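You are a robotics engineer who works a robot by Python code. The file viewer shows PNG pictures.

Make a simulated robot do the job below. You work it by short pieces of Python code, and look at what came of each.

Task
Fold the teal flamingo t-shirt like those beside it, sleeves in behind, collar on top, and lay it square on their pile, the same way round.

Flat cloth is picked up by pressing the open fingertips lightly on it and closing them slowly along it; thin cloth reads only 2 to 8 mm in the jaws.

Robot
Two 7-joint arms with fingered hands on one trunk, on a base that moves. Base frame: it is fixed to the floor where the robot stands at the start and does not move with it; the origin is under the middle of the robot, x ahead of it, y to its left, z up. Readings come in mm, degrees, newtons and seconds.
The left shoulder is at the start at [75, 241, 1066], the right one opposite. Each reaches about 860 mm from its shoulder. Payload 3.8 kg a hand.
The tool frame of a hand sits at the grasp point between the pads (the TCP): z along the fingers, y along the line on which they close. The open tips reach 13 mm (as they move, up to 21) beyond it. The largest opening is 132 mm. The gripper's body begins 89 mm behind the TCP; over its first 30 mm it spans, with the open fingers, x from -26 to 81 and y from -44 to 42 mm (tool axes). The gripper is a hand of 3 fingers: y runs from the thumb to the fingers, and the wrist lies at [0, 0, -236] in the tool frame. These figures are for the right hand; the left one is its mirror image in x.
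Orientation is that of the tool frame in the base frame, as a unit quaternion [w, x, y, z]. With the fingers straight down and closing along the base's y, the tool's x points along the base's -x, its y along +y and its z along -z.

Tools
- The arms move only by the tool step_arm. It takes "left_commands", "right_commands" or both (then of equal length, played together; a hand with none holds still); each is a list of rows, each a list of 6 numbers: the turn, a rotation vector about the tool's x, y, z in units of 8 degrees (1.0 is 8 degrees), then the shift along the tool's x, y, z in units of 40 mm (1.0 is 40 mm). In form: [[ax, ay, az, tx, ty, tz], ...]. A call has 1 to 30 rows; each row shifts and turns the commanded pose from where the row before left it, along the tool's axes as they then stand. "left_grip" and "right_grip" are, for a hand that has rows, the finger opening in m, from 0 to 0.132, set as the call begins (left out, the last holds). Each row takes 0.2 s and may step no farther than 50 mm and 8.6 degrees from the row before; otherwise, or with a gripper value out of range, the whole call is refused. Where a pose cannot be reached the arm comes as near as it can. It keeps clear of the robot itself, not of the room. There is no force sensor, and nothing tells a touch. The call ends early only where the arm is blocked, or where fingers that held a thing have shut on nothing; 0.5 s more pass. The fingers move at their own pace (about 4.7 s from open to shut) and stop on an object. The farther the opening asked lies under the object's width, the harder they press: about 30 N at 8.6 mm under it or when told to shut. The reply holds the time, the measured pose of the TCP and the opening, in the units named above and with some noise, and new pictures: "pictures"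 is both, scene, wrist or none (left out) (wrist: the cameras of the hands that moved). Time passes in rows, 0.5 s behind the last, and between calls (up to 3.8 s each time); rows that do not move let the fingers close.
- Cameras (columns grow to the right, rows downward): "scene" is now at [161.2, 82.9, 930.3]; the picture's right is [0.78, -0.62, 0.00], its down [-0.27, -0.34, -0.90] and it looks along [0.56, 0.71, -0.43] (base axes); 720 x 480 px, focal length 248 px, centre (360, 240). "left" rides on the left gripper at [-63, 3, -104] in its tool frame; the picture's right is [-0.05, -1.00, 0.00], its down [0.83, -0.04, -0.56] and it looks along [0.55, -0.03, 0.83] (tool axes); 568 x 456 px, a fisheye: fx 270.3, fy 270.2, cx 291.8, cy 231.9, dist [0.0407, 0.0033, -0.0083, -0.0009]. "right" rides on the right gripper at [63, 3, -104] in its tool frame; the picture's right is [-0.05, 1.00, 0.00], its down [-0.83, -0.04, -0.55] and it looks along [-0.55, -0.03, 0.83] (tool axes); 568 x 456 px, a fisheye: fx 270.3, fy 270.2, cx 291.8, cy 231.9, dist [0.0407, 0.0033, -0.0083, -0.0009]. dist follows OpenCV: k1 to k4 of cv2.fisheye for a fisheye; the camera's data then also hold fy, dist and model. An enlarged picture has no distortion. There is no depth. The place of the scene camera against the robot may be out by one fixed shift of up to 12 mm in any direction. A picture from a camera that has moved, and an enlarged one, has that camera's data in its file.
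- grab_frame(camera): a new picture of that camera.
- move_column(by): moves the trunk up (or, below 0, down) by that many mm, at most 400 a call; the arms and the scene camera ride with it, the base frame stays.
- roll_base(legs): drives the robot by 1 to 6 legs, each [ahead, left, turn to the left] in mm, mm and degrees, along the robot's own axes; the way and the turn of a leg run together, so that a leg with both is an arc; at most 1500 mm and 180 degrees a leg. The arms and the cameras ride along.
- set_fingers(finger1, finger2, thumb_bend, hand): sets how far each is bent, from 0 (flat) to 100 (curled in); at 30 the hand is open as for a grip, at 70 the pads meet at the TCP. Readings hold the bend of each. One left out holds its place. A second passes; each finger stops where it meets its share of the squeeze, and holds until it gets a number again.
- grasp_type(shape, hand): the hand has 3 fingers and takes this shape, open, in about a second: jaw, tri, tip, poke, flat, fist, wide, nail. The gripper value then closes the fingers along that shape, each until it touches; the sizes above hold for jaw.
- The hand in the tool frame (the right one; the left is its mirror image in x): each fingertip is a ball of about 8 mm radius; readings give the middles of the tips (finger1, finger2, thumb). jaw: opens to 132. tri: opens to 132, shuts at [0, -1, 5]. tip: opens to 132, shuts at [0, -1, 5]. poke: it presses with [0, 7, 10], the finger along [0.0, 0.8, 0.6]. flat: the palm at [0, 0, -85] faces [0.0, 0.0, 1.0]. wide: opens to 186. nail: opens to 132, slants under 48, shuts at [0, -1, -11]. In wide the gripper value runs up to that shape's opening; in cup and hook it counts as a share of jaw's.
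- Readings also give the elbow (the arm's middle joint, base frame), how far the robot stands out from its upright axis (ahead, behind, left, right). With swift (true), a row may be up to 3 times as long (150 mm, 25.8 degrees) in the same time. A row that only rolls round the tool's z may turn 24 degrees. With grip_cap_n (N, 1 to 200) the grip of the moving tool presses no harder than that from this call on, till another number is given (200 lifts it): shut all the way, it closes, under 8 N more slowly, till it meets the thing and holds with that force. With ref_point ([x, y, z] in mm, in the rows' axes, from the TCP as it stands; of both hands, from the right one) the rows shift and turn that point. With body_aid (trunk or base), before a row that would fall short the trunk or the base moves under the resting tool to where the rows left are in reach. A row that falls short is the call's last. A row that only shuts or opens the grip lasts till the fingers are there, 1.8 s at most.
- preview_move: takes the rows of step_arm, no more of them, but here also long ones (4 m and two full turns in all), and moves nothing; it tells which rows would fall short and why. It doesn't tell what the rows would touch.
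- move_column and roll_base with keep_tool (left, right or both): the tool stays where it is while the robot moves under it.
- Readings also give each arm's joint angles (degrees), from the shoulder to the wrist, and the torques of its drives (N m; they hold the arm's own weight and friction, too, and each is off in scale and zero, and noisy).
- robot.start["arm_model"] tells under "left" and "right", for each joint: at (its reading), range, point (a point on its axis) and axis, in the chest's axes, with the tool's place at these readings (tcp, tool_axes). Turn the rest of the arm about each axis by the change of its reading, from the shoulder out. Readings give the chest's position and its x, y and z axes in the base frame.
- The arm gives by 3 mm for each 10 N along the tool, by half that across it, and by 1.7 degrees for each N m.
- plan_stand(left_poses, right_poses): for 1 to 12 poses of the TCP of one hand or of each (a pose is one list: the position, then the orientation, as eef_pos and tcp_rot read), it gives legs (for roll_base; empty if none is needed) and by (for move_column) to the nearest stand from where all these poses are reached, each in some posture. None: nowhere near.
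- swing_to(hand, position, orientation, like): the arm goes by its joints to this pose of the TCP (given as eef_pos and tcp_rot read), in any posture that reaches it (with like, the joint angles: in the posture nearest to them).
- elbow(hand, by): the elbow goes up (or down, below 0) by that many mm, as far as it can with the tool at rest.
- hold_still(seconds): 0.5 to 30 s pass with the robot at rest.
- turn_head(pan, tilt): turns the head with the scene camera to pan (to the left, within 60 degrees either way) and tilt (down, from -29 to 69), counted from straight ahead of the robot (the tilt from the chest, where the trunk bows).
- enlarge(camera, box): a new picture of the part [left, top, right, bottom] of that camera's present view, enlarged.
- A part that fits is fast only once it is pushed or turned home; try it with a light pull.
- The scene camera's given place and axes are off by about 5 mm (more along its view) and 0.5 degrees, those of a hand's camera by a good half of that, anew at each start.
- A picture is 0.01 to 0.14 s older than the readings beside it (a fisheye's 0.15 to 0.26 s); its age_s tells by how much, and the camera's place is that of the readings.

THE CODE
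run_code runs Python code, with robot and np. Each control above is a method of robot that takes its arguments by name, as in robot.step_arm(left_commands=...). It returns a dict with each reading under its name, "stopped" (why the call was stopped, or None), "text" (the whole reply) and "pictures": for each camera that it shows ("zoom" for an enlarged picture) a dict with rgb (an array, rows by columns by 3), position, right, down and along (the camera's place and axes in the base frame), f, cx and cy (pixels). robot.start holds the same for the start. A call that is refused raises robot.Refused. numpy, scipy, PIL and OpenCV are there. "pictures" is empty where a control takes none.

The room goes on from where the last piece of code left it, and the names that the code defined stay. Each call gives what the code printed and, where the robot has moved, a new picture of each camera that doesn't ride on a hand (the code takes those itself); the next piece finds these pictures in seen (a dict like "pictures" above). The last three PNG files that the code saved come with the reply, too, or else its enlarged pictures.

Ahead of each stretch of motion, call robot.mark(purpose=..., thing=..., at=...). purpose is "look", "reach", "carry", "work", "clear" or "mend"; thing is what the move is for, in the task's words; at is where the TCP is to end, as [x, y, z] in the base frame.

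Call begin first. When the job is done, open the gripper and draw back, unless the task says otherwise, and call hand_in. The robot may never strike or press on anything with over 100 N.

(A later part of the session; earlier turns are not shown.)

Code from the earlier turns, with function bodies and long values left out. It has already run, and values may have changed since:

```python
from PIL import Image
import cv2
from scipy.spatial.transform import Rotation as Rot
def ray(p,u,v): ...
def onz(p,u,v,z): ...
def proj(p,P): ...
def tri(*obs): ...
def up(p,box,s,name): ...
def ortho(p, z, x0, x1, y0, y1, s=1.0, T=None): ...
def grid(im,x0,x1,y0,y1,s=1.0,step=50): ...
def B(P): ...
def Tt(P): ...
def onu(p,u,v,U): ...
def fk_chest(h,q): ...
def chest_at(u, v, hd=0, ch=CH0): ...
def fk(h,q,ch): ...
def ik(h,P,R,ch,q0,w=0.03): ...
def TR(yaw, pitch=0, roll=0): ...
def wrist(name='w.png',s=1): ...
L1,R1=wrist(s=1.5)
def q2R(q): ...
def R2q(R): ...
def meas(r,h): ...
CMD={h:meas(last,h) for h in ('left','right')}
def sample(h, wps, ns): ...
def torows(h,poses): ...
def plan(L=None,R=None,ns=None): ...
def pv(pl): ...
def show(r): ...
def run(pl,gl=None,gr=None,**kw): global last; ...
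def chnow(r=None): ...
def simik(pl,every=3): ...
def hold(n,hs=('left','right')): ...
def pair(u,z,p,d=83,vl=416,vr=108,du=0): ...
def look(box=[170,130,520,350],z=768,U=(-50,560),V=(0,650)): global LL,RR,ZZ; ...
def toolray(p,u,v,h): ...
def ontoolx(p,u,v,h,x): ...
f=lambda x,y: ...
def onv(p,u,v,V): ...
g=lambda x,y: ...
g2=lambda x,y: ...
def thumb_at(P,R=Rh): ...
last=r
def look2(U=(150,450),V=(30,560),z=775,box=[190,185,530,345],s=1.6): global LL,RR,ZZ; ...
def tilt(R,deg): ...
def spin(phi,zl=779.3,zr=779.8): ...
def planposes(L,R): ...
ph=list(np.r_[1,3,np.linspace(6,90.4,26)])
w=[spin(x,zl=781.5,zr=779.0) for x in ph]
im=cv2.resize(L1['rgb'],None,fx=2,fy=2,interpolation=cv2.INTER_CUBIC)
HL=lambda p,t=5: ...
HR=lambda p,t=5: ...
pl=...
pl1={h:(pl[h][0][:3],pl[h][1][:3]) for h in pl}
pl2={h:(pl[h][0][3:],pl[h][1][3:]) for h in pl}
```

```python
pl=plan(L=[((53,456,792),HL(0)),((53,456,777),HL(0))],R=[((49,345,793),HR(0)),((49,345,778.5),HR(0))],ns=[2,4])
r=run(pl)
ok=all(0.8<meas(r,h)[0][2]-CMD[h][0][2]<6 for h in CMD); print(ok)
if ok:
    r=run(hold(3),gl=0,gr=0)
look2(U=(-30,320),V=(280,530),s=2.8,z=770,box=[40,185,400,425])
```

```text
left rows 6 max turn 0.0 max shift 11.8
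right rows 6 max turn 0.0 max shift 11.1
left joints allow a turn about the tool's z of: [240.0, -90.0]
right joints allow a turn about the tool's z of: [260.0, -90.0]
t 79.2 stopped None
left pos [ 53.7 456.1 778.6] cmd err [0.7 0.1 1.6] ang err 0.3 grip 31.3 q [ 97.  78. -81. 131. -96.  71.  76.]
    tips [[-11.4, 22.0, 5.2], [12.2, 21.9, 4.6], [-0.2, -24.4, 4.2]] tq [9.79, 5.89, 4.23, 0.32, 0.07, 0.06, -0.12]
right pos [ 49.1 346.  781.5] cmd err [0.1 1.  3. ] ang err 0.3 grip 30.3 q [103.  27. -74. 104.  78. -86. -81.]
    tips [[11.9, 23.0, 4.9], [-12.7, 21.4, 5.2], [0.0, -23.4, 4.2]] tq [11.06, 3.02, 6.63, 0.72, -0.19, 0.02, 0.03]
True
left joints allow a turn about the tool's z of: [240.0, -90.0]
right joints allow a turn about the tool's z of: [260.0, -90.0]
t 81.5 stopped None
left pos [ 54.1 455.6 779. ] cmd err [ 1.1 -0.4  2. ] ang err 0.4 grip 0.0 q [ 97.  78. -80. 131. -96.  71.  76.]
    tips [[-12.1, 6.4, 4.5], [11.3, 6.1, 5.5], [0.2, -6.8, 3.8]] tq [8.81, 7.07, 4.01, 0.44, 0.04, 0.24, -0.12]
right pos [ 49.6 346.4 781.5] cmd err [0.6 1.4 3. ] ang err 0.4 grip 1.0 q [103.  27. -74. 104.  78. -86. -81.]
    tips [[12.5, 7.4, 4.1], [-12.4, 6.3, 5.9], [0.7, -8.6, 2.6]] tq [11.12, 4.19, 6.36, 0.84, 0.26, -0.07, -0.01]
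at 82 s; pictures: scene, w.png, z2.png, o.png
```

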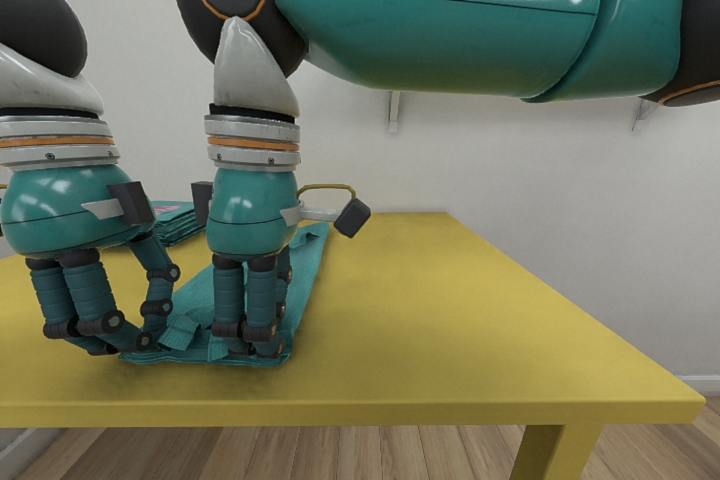

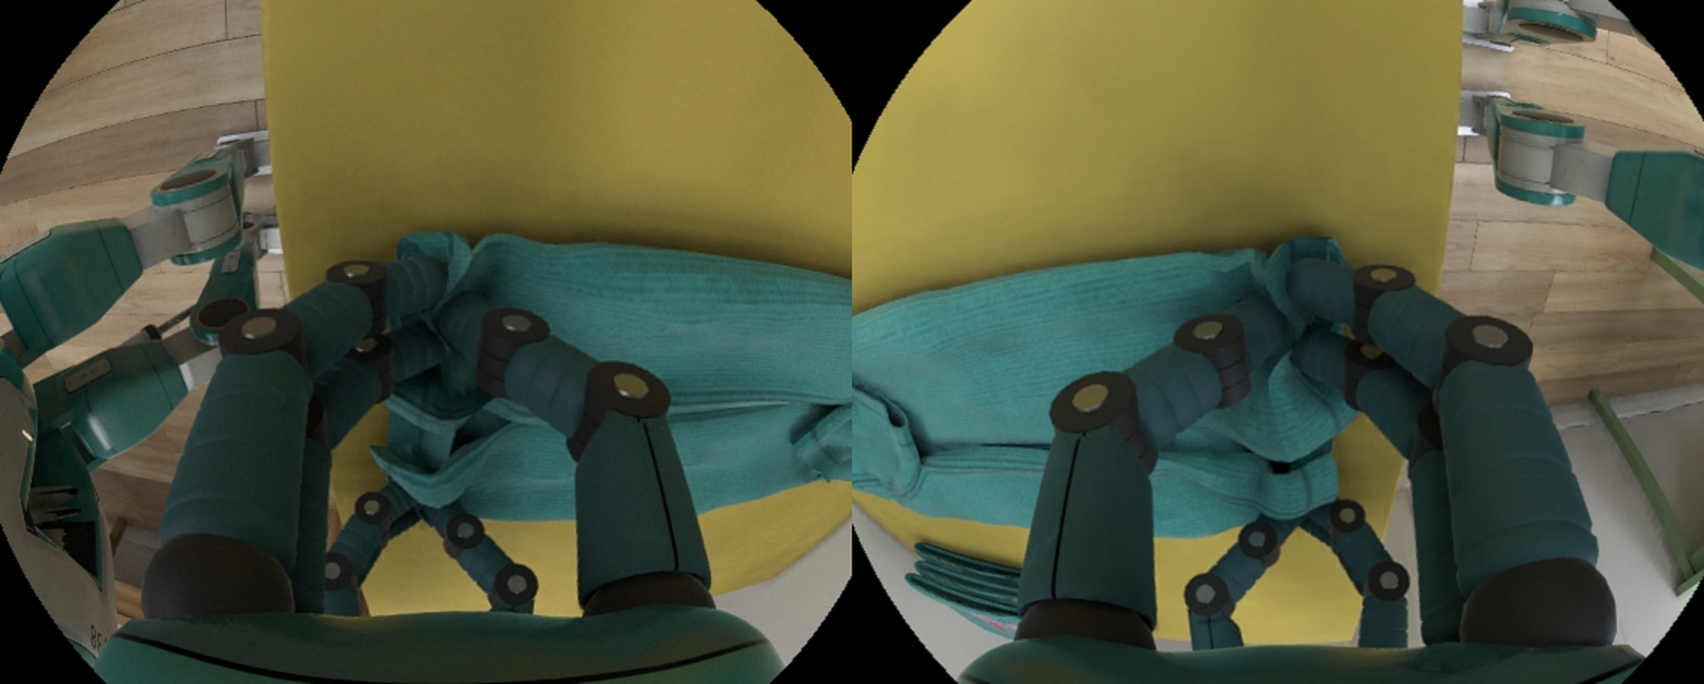

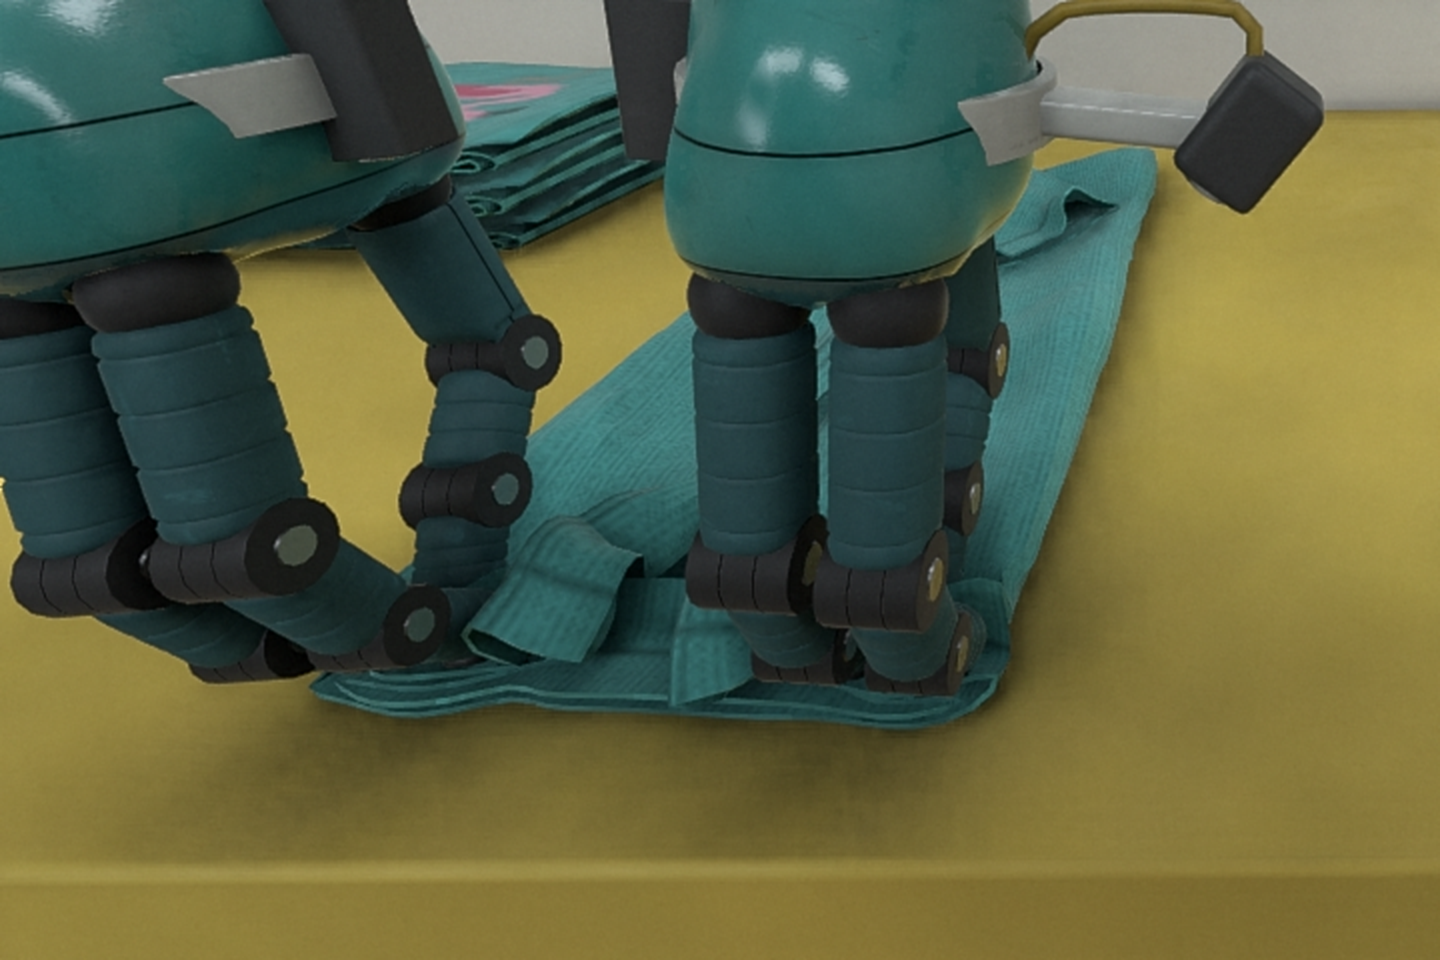

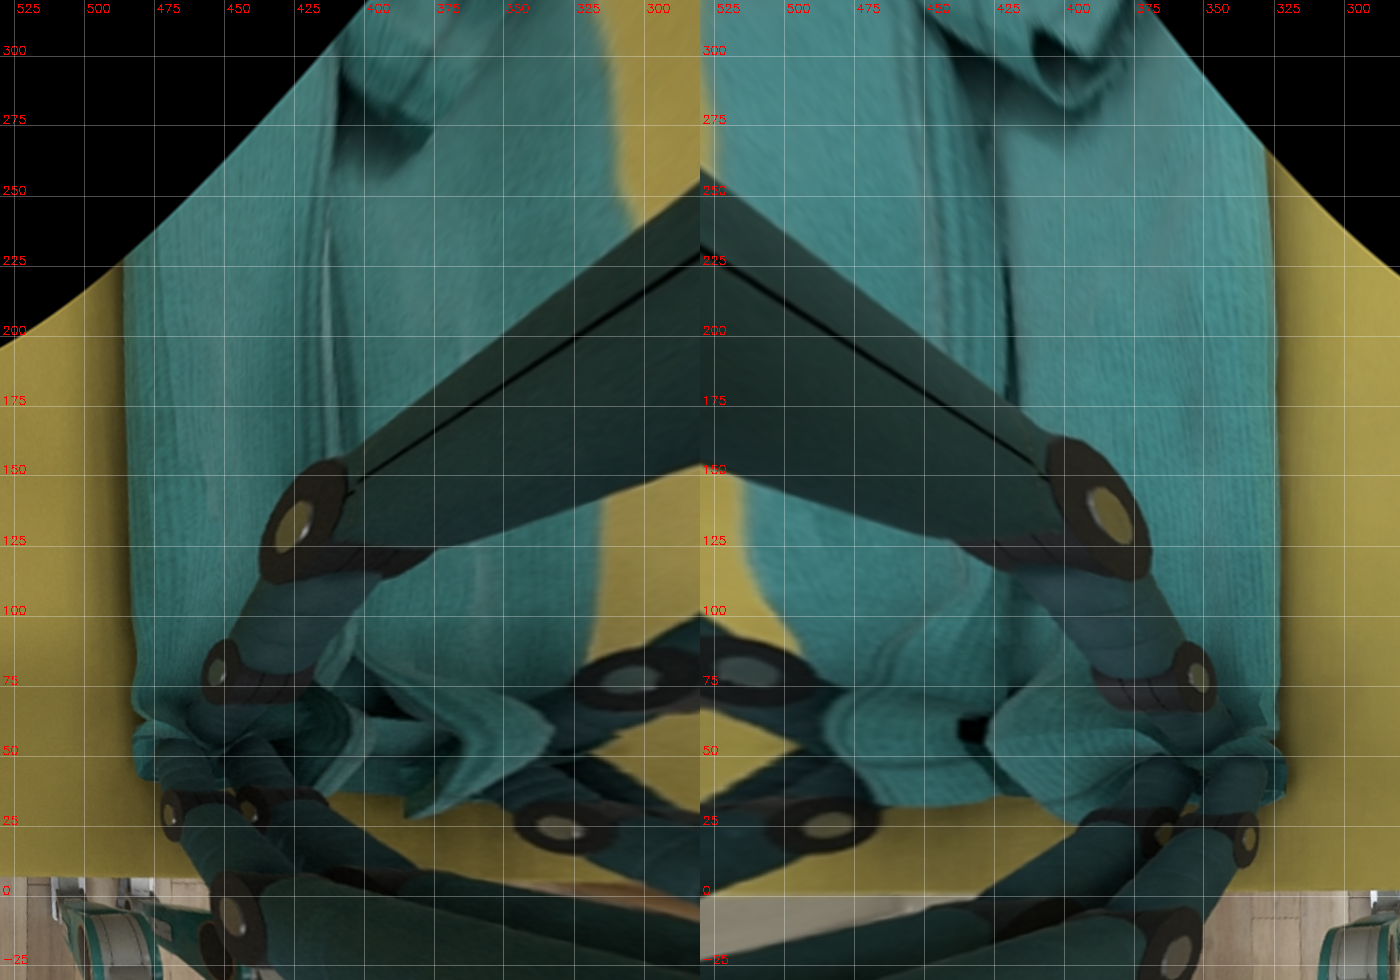

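```python
robot.mark(purpose='work',thing='teal flamingo t-shirt (fold in half, hem to collar)',at=B([385,458,812]).tolist())
def both(u,z,p,vc=400.5,half=55.5,du=2,t=5): return ((u+du,vc+half,z-1),HL(p,t)),((u-du,vc-half,z+1),HR(p,t))
w=[both(66,825,0),both(125,890,0),both(215,928,0,vc=401)]
pl=plan(L=[x[0] for x in w],R=[x[1] for x in w],ns=[3,4,5])
p=pv(pl)
if 'every row is in reach' in p['text']:
    r=run(pl); look2(U=(100,520),V=(280,530),s=2.4,z=772,box=[100,130,400,330])
```

```text
left rows 12 max turn 0.0 max shift 23.8
right rows 12 max turn 0.0 max shift 23.8
every row is in reach
left fingertips at the last pose, as now bent (base frame): [[536.0, 593.0, 921.0], [542.0, 569.0, 922.0], [552.0, 584.0, 923.0]]
right fingertips at the last pose, as now bent (base frame): [[559.0, 461.0, 924.0], [555.0, 485.0, 924.0], [572.0, 476.0, 926.0]]
left joints allow a turn about the tool's z of: [220.0, -120.0]
right joints allow a turn about the tool's z of: [280.0, -50.0]
t 84.4 stopped None
left pos [217.9 456.3 926.6] cmd err [ 0.9 -0.2 -0.4] ang err 0.4 grip 0.0 q [115.  68. -74.  91. -77.  89.  50.]
    tips [[-12.1, 6.4, 4.5], [11.3, 6.1, 5.5], [0.1, -6.3, 2.7]] tq [15.52, 6.95, 6.1, -0.69, -0.09, 0.19, -0.07]
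right pos [212.9 346.4 929.2] cmd err [-0.1  0.9  0.2] ang err 0.2 grip 0.3 q [ 119.   24.  -64.   64.   90.  -96. -113.]
    tips [[12.4, 5.6, 4.0], [-12.4, 6.3, 5.9], [0.4, -7.3, 2.8]] tq [16.38, 7.67, 7.8, 0.53, -0.19, -0.15, -0.01]
at 85 s; pictures: scene, w.png, z2.png, o.png
```

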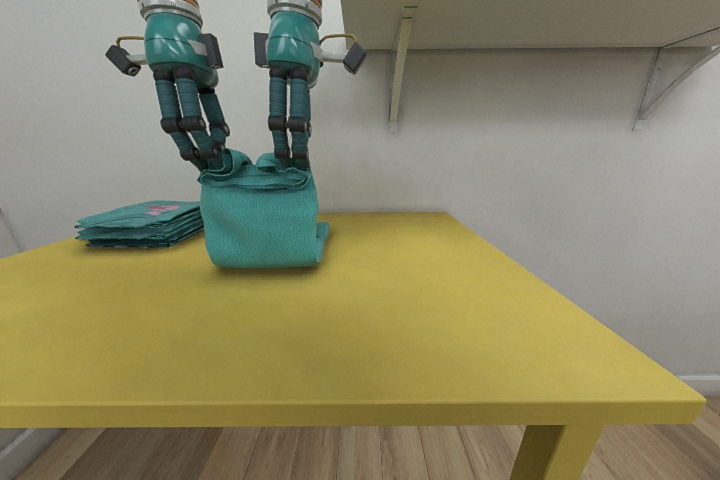

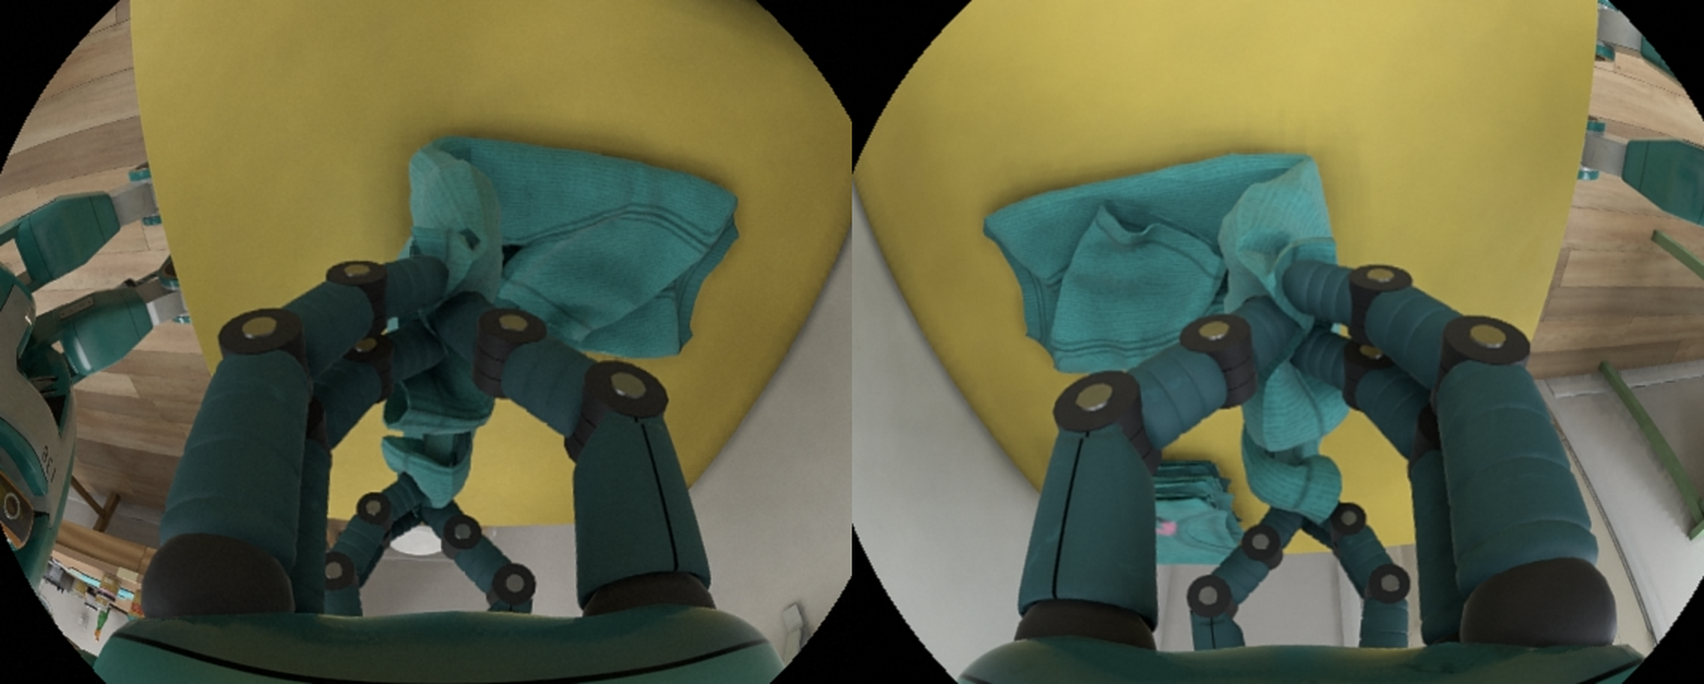

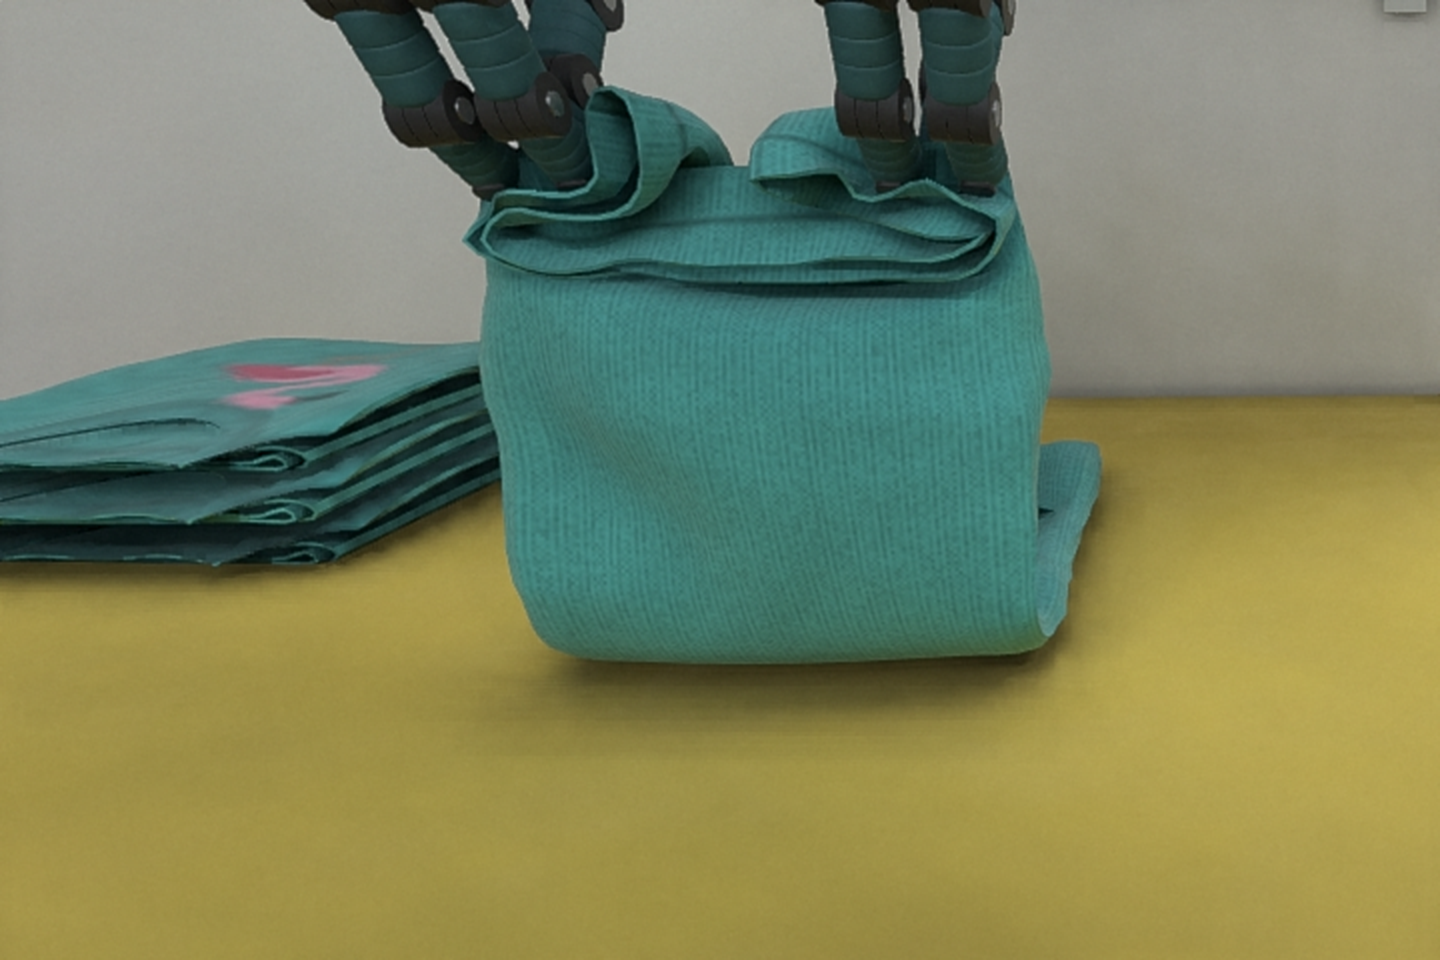

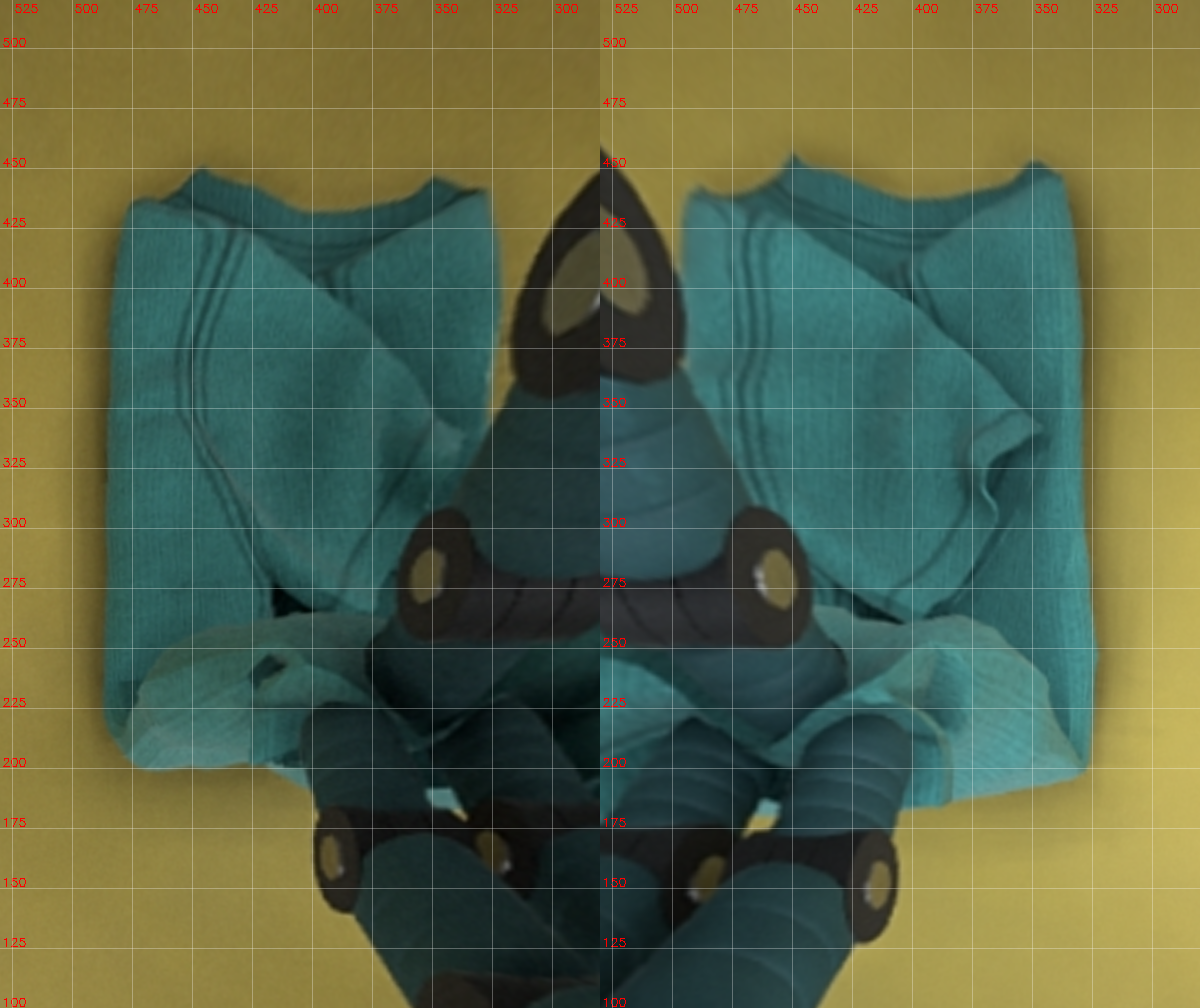

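```python
print({h:CMD[h][0] for h in CMD}, Tt(np.r_[last['robot x, y, heading'][:2],0]))
r=robot.roll_base(legs=[[108,138,0]],keep_tool='both'); last=r; show(r); print(Tt(np.r_[r['robot x, y, heading'][:2],0]),r['robot x, y, heading'],r['stands out'],r['chest position'])
look2(U=(100,520),V=(280,530),s=2.4,z=772,box=[180,110,540,350])
```

```text
{'left': array([217. , 456.5, 927. ]), 'right': array([213. , 345.5, 929. ])} [-340.6  264.2    0. ]
t 93.1 stopped None
left pos [219.  456.3 926.6] cmd err [ 2.  -0.2 -0.4] ang err 0.3 grip 0.0 q [120.  56. -74. 111. -77.  86.  81.]
    tips [[-12.1, 6.4, 4.5], [11.3, 6.1, 5.5], [0.1, -6.3, 2.7]] tq [14.95, 5.53, 5.99, -1.09, 0.15, 0.3, -0.15]
right pos [214.3 346.5 928.7] cmd err [ 1.3  1.  -0.3] ang err 0.2 grip 0.3 q [108.  52. -58. 111.  97. -98. -95.]
    tips [[12.4, 5.6, 4.0], [-12.4, 6.3, 5.9], [0.4, -7.3, 2.8]] tq [13.5, 6.52, 9.08, -1.04, 0.11, -0.26, 0.02]
[-228.3  399.9    0. ] [120.5, 434.7, 11.9] [500.0, 280.0, 420.0, 430.0] [158.7, 444.2, 1076.2]
at 93 s; pictures: scene, w.png, z2.png, o.png
```

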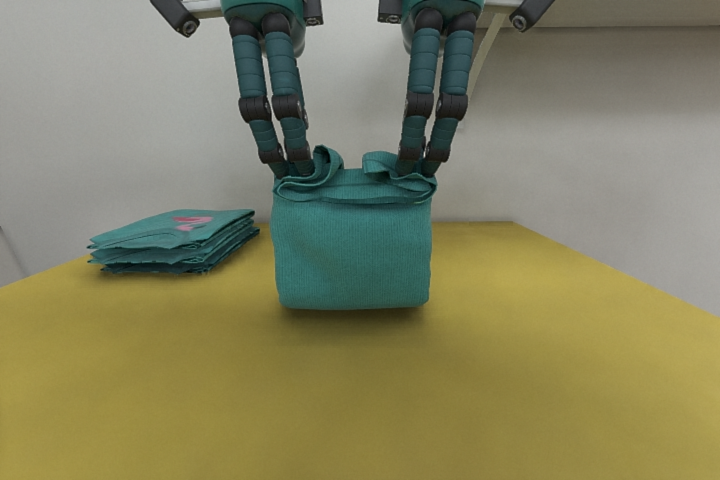

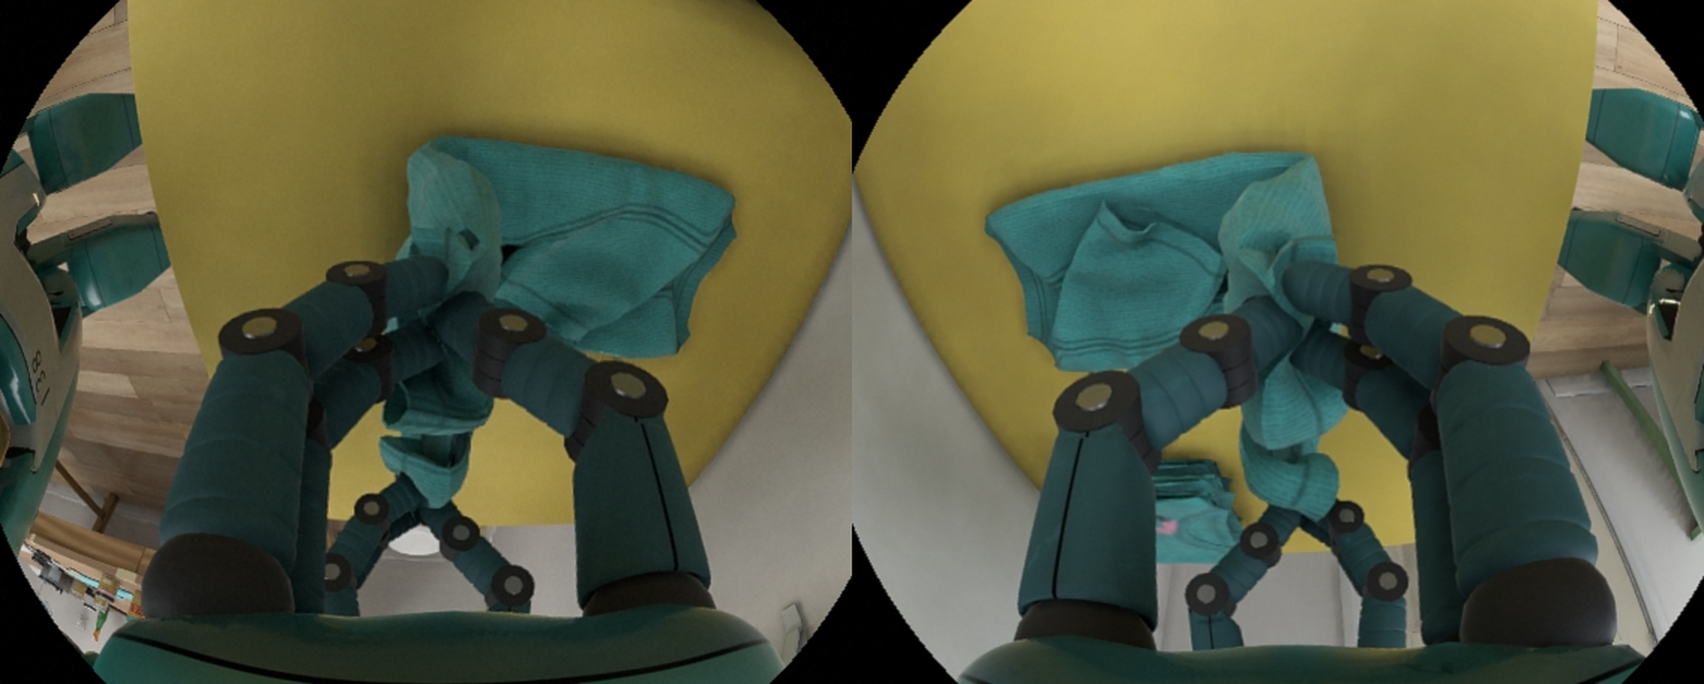

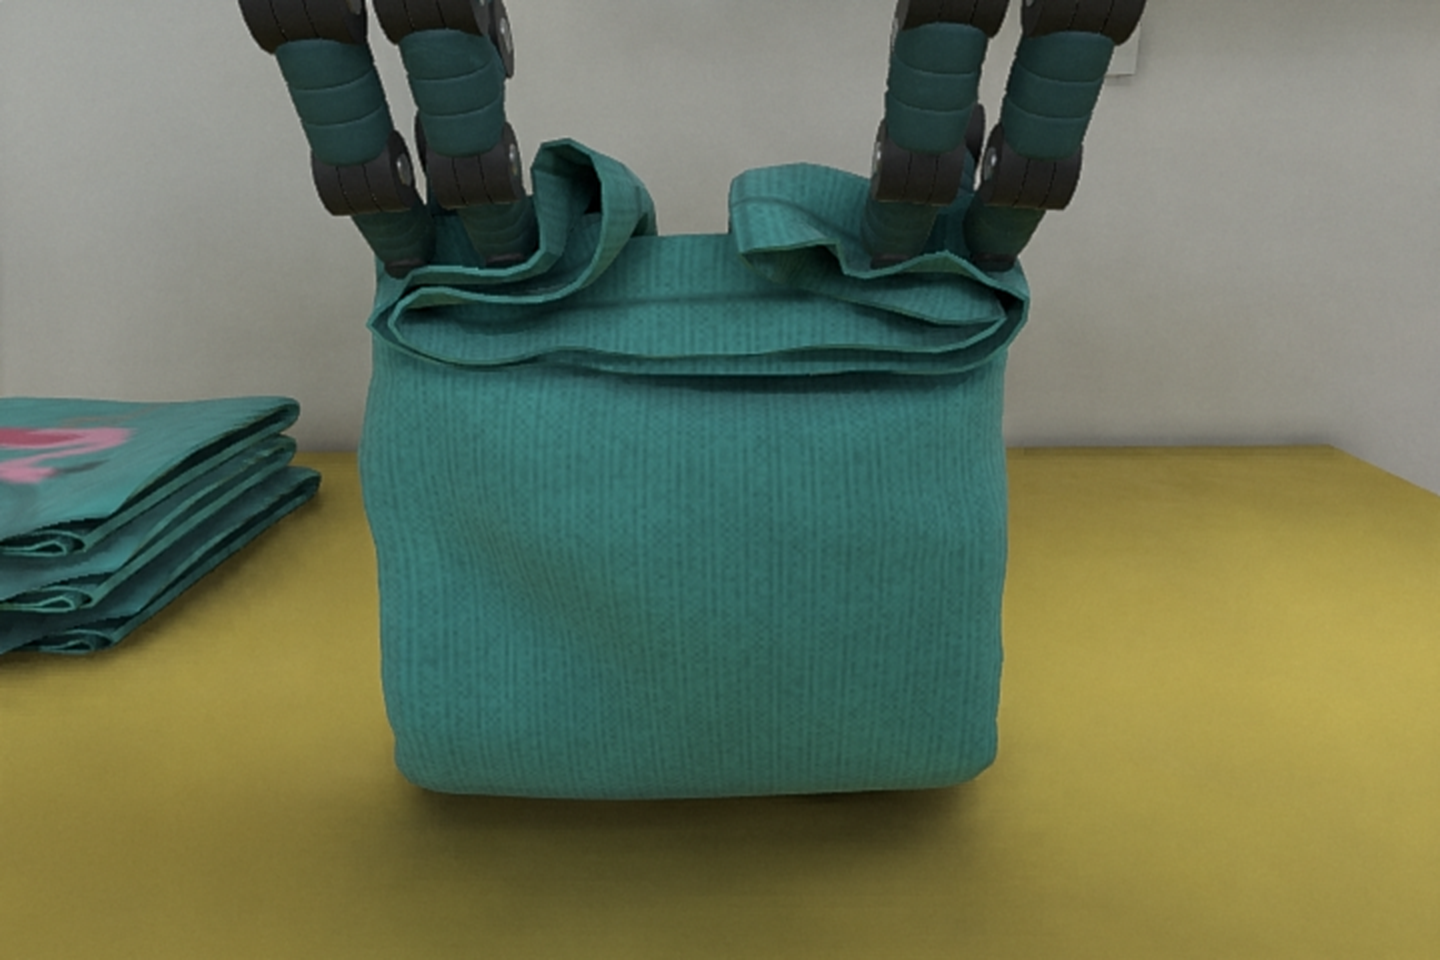

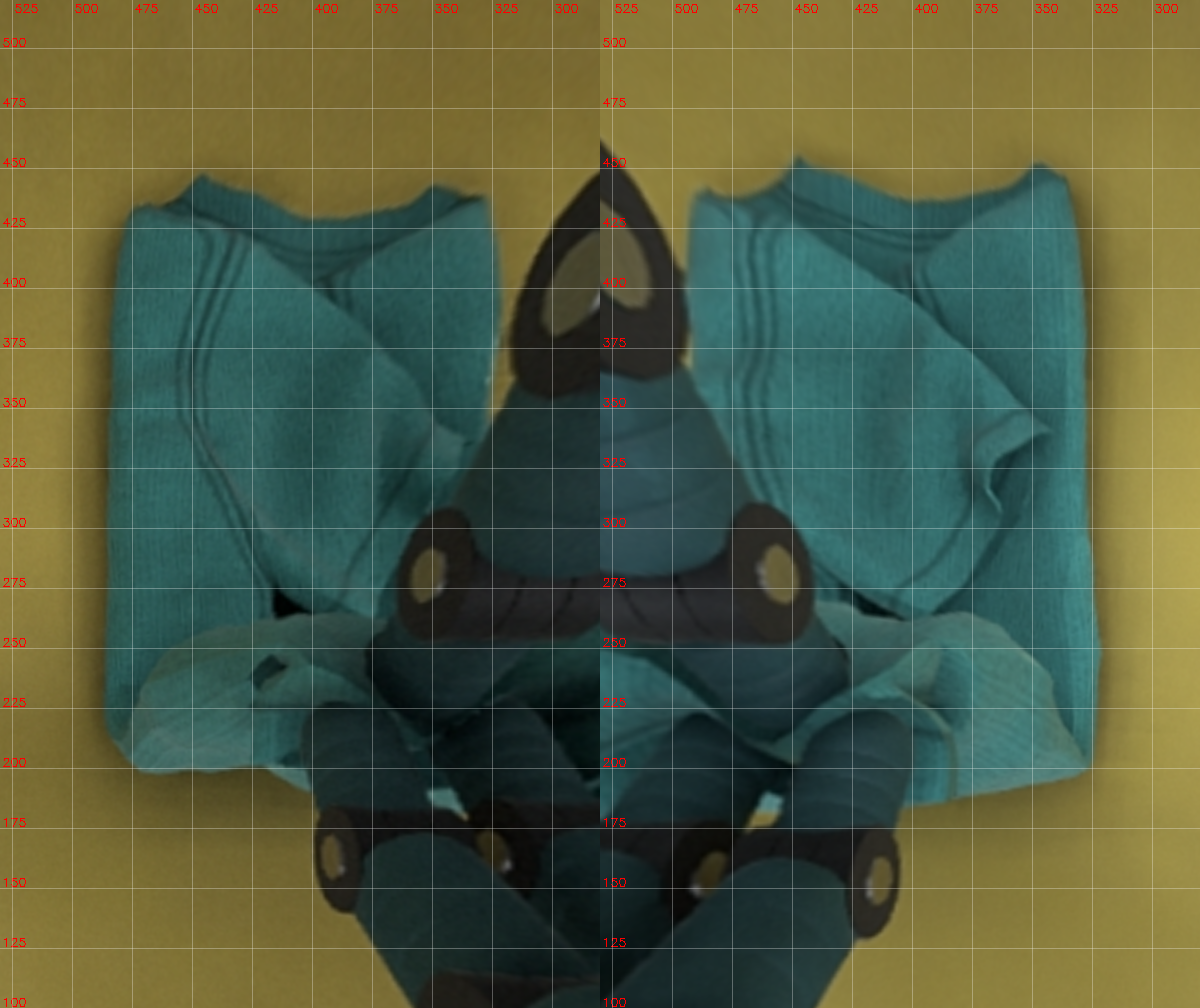

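```python
for h in CMD: CMD[h]=(meas(last,h)[0],CMD[h][1])
w=[both(285,905,-4,vc=402),both(348,862,-9,vc=404),both(384,822,-12,vc=405)]
pl=plan(L=[x[0] for x in w],R=[x[1] for x in w],ns=[4,4,4])
p=pv(pl); simik(pl,every=6)
if 'every row is in reach' in p['text']:
    r=run(pl); look2(U=(180,520),V=(280,530),s=2.6,z=775,box=[225,160,495,340])
```

```text
left rows 12 max turn 1.3 max shift 20.3
right rows 12 max turn 1.3 max shift 20.3
every row is in reach
left fingertips at the last pose, as now bent (base frame): [[699.0, 630.0, 816.0], [705.0, 607.0, 817.0], [714.0, 621.0, 817.0]]
right fingertips at the last pose, as now bent (base frame): [[724.0, 499.0, 820.0], [719.0, 522.0, 820.0], [734.0, 513.0, 819.0]]
left 5 [321. 459. 884.] [116.  46. -77.  79. -76.  89.  59.] 0.0 elbow [ 169.  719. 1116.]
left 11 [386. 460. 821.] [113.  30. -79.  43. -76.  92.  37.] 0.0 elbow [ 182.  638. 1073.]
right 5 [317. 347. 886.] [ 108.   43.  -62.   80.   94.  -98. -119.] 0.0 elbow [ 171.   87. 1074.]
right 11 [382. 349. 823.] [ 109.   28.  -66.   44.   92.  -97. -141.] 0.0 elbow [ 180.  167. 1053.]
left joints allow a turn about the tool's z of: [210.0, -140.0]
right joints allow a turn about the tool's z of: [310.0, -30.0]
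t 96.3 stopped None
left pos [385.3 459.2 820.6] cmd err [-0.7 -1.3 -0.4] ang err 0.6 grip 0.0 q [112.  30. -78.  43. -76.  92.  36.]
    tips [[-12.1, 6.4, 4.5], [11.3, 6.1, 5.5], [0.4, -4.3, 2.5]] tq [19.27, 7.92, 4.02, 0.04, -0.04, 0.29, -0.09]
right pos [382.2 349.1 823.7] cmd err [ 0.2 -0.4  0.7] ang err 0.6 grip 0.0 q [ 108.   28.  -64.   44.   91.  -98. -141.]
    tips [[12.4, 5.6, 4.0], [-12.4, 6.3, 5.9], [0.4, -7.3, 2.8]] tq [16.22, 8.18, 5.91, 1.12, -0.17, -0.15, 0.03]
at 97 s; pictures: scene, w.png, z2.png, o.png
```

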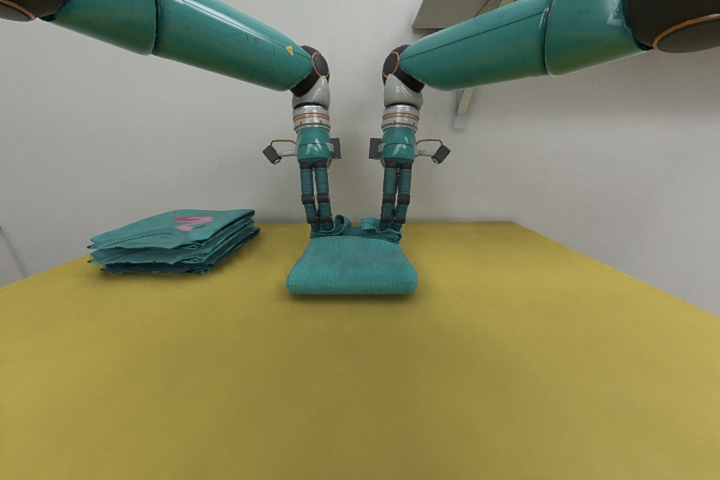

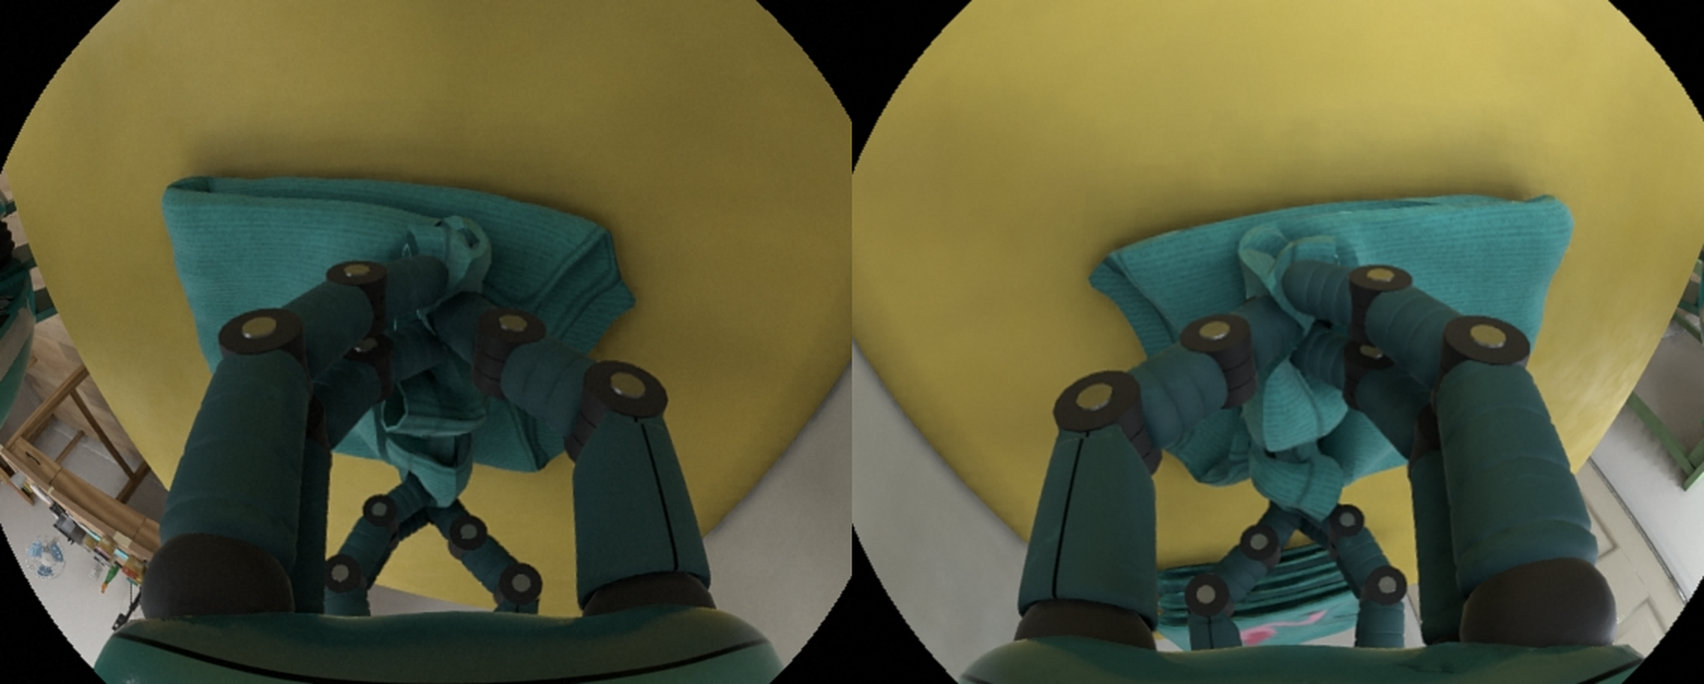

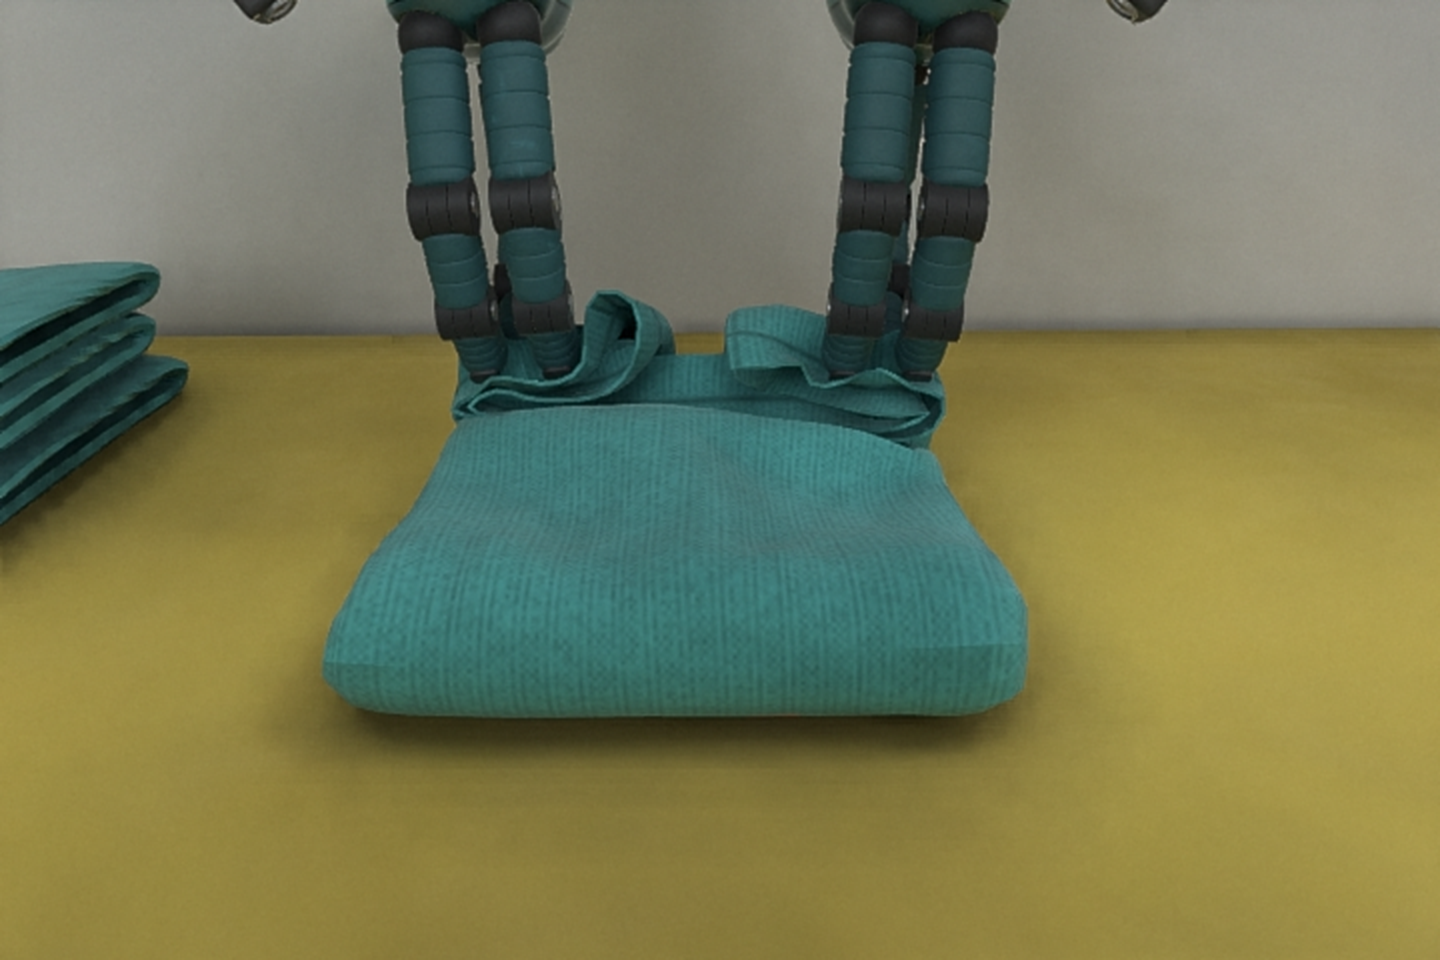

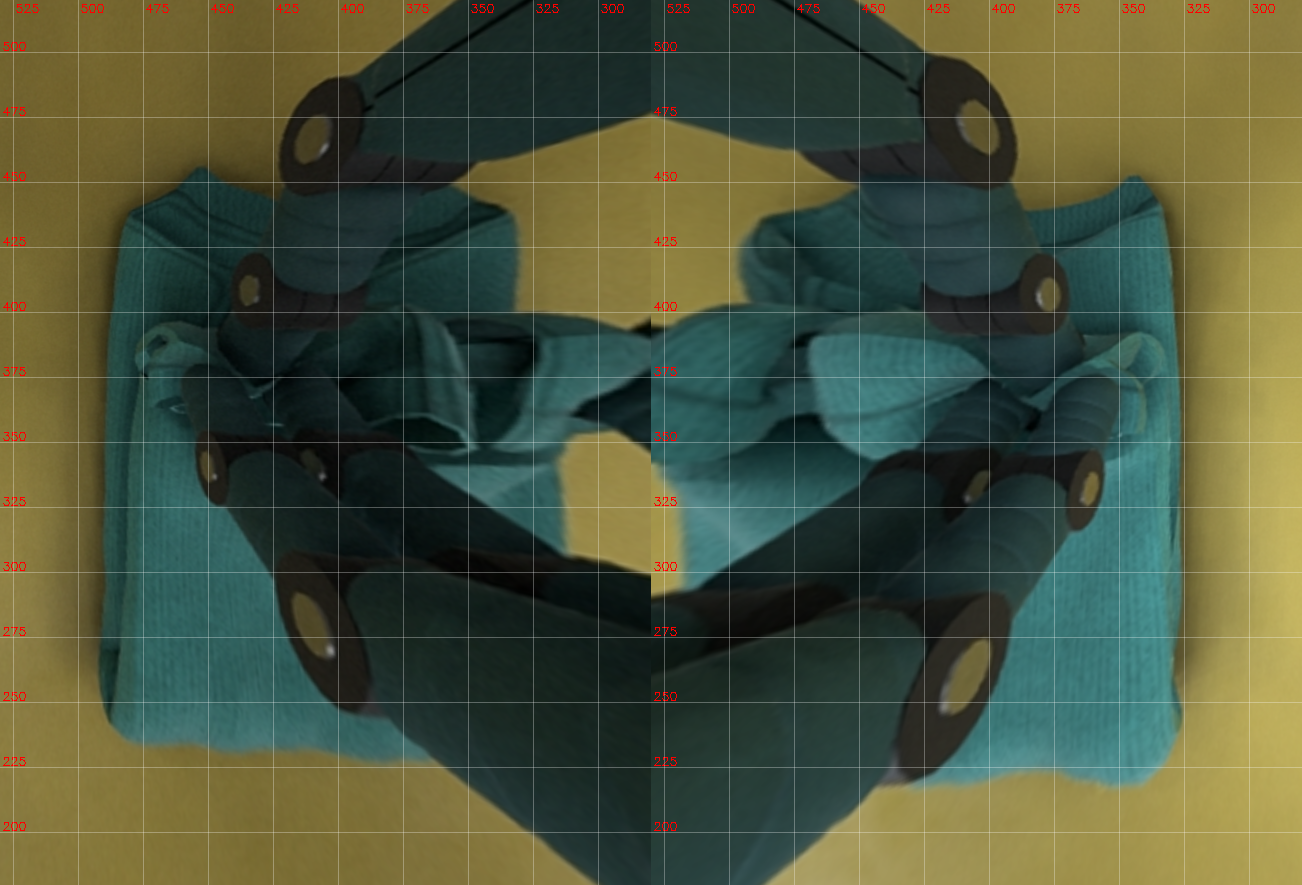

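```python
robot.mark(purpose='clear',thing='teal flamingo t-shirt (hem)',at=B([412,461,826]).tolist())
w=[both(412,827,6,vc=406)]
pl=plan(L=[x[0] for x in w],R=[x[1] for x in w],ns=[10])
p=pv(pl)
if 'every row is in reach' in p['text']:
    r=run(pl,gl=56,gr=56); look2(U=(180,520),V=(280,530),s=2.6,z=780,box=[225,160,495,340])
```

```text
left rows 10 max turn 1.8 max shift 2.8
right rows 10 max turn 1.8 max shift 2.8
every row is in reach
left fingertips at the last pose, as now bent (base frame): [[727.0, 638.0, 819.0], [733.0, 614.0, 820.0], [741.0, 629.0, 823.0]]
right fingertips at the last pose, as now bent (base frame): [[752.0, 505.0, 823.0], [748.0, 529.0, 823.0], [762.0, 519.0, 826.0]]
left joints allow a turn about the tool's z of: [220.0, -120.0]
right joints allow a turn about the tool's z of: [300.0, -40.0]
t 99.6 stopped None
left pos [413.8 460.5 825.6] cmd err [-0.2 -1.  -0.4] ang err 0.6 grip 56.1 q [112.  40. -80.  66. -87.  77.  50.]
    tips [[-12.3, 36.2, 5.1], [12.5, 36.2, 4.8], [0.5, -37.5, 4.1]] tq [18.4, 6.79, 5.92, -0.2, 0.14, 0.02, -0.11]
right pos [409.5 348.7 828.7] cmd err [-0.5 -1.8  0.7] ang err 0.2 grip 55.8 q [ 106.   37.  -67.   66.   82.  -84. -128.]
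    tips [[11.8, 36.4, 5.2], [-12.7, 36.4, 4.8], [-1.0, -37.1, 4.1]] tq [16.21, 7.54, 9.02, 1.45, -0.14, 0.15, 0.05]
at 100 s; pictures: scene, w.png, z2.png, o.png
```

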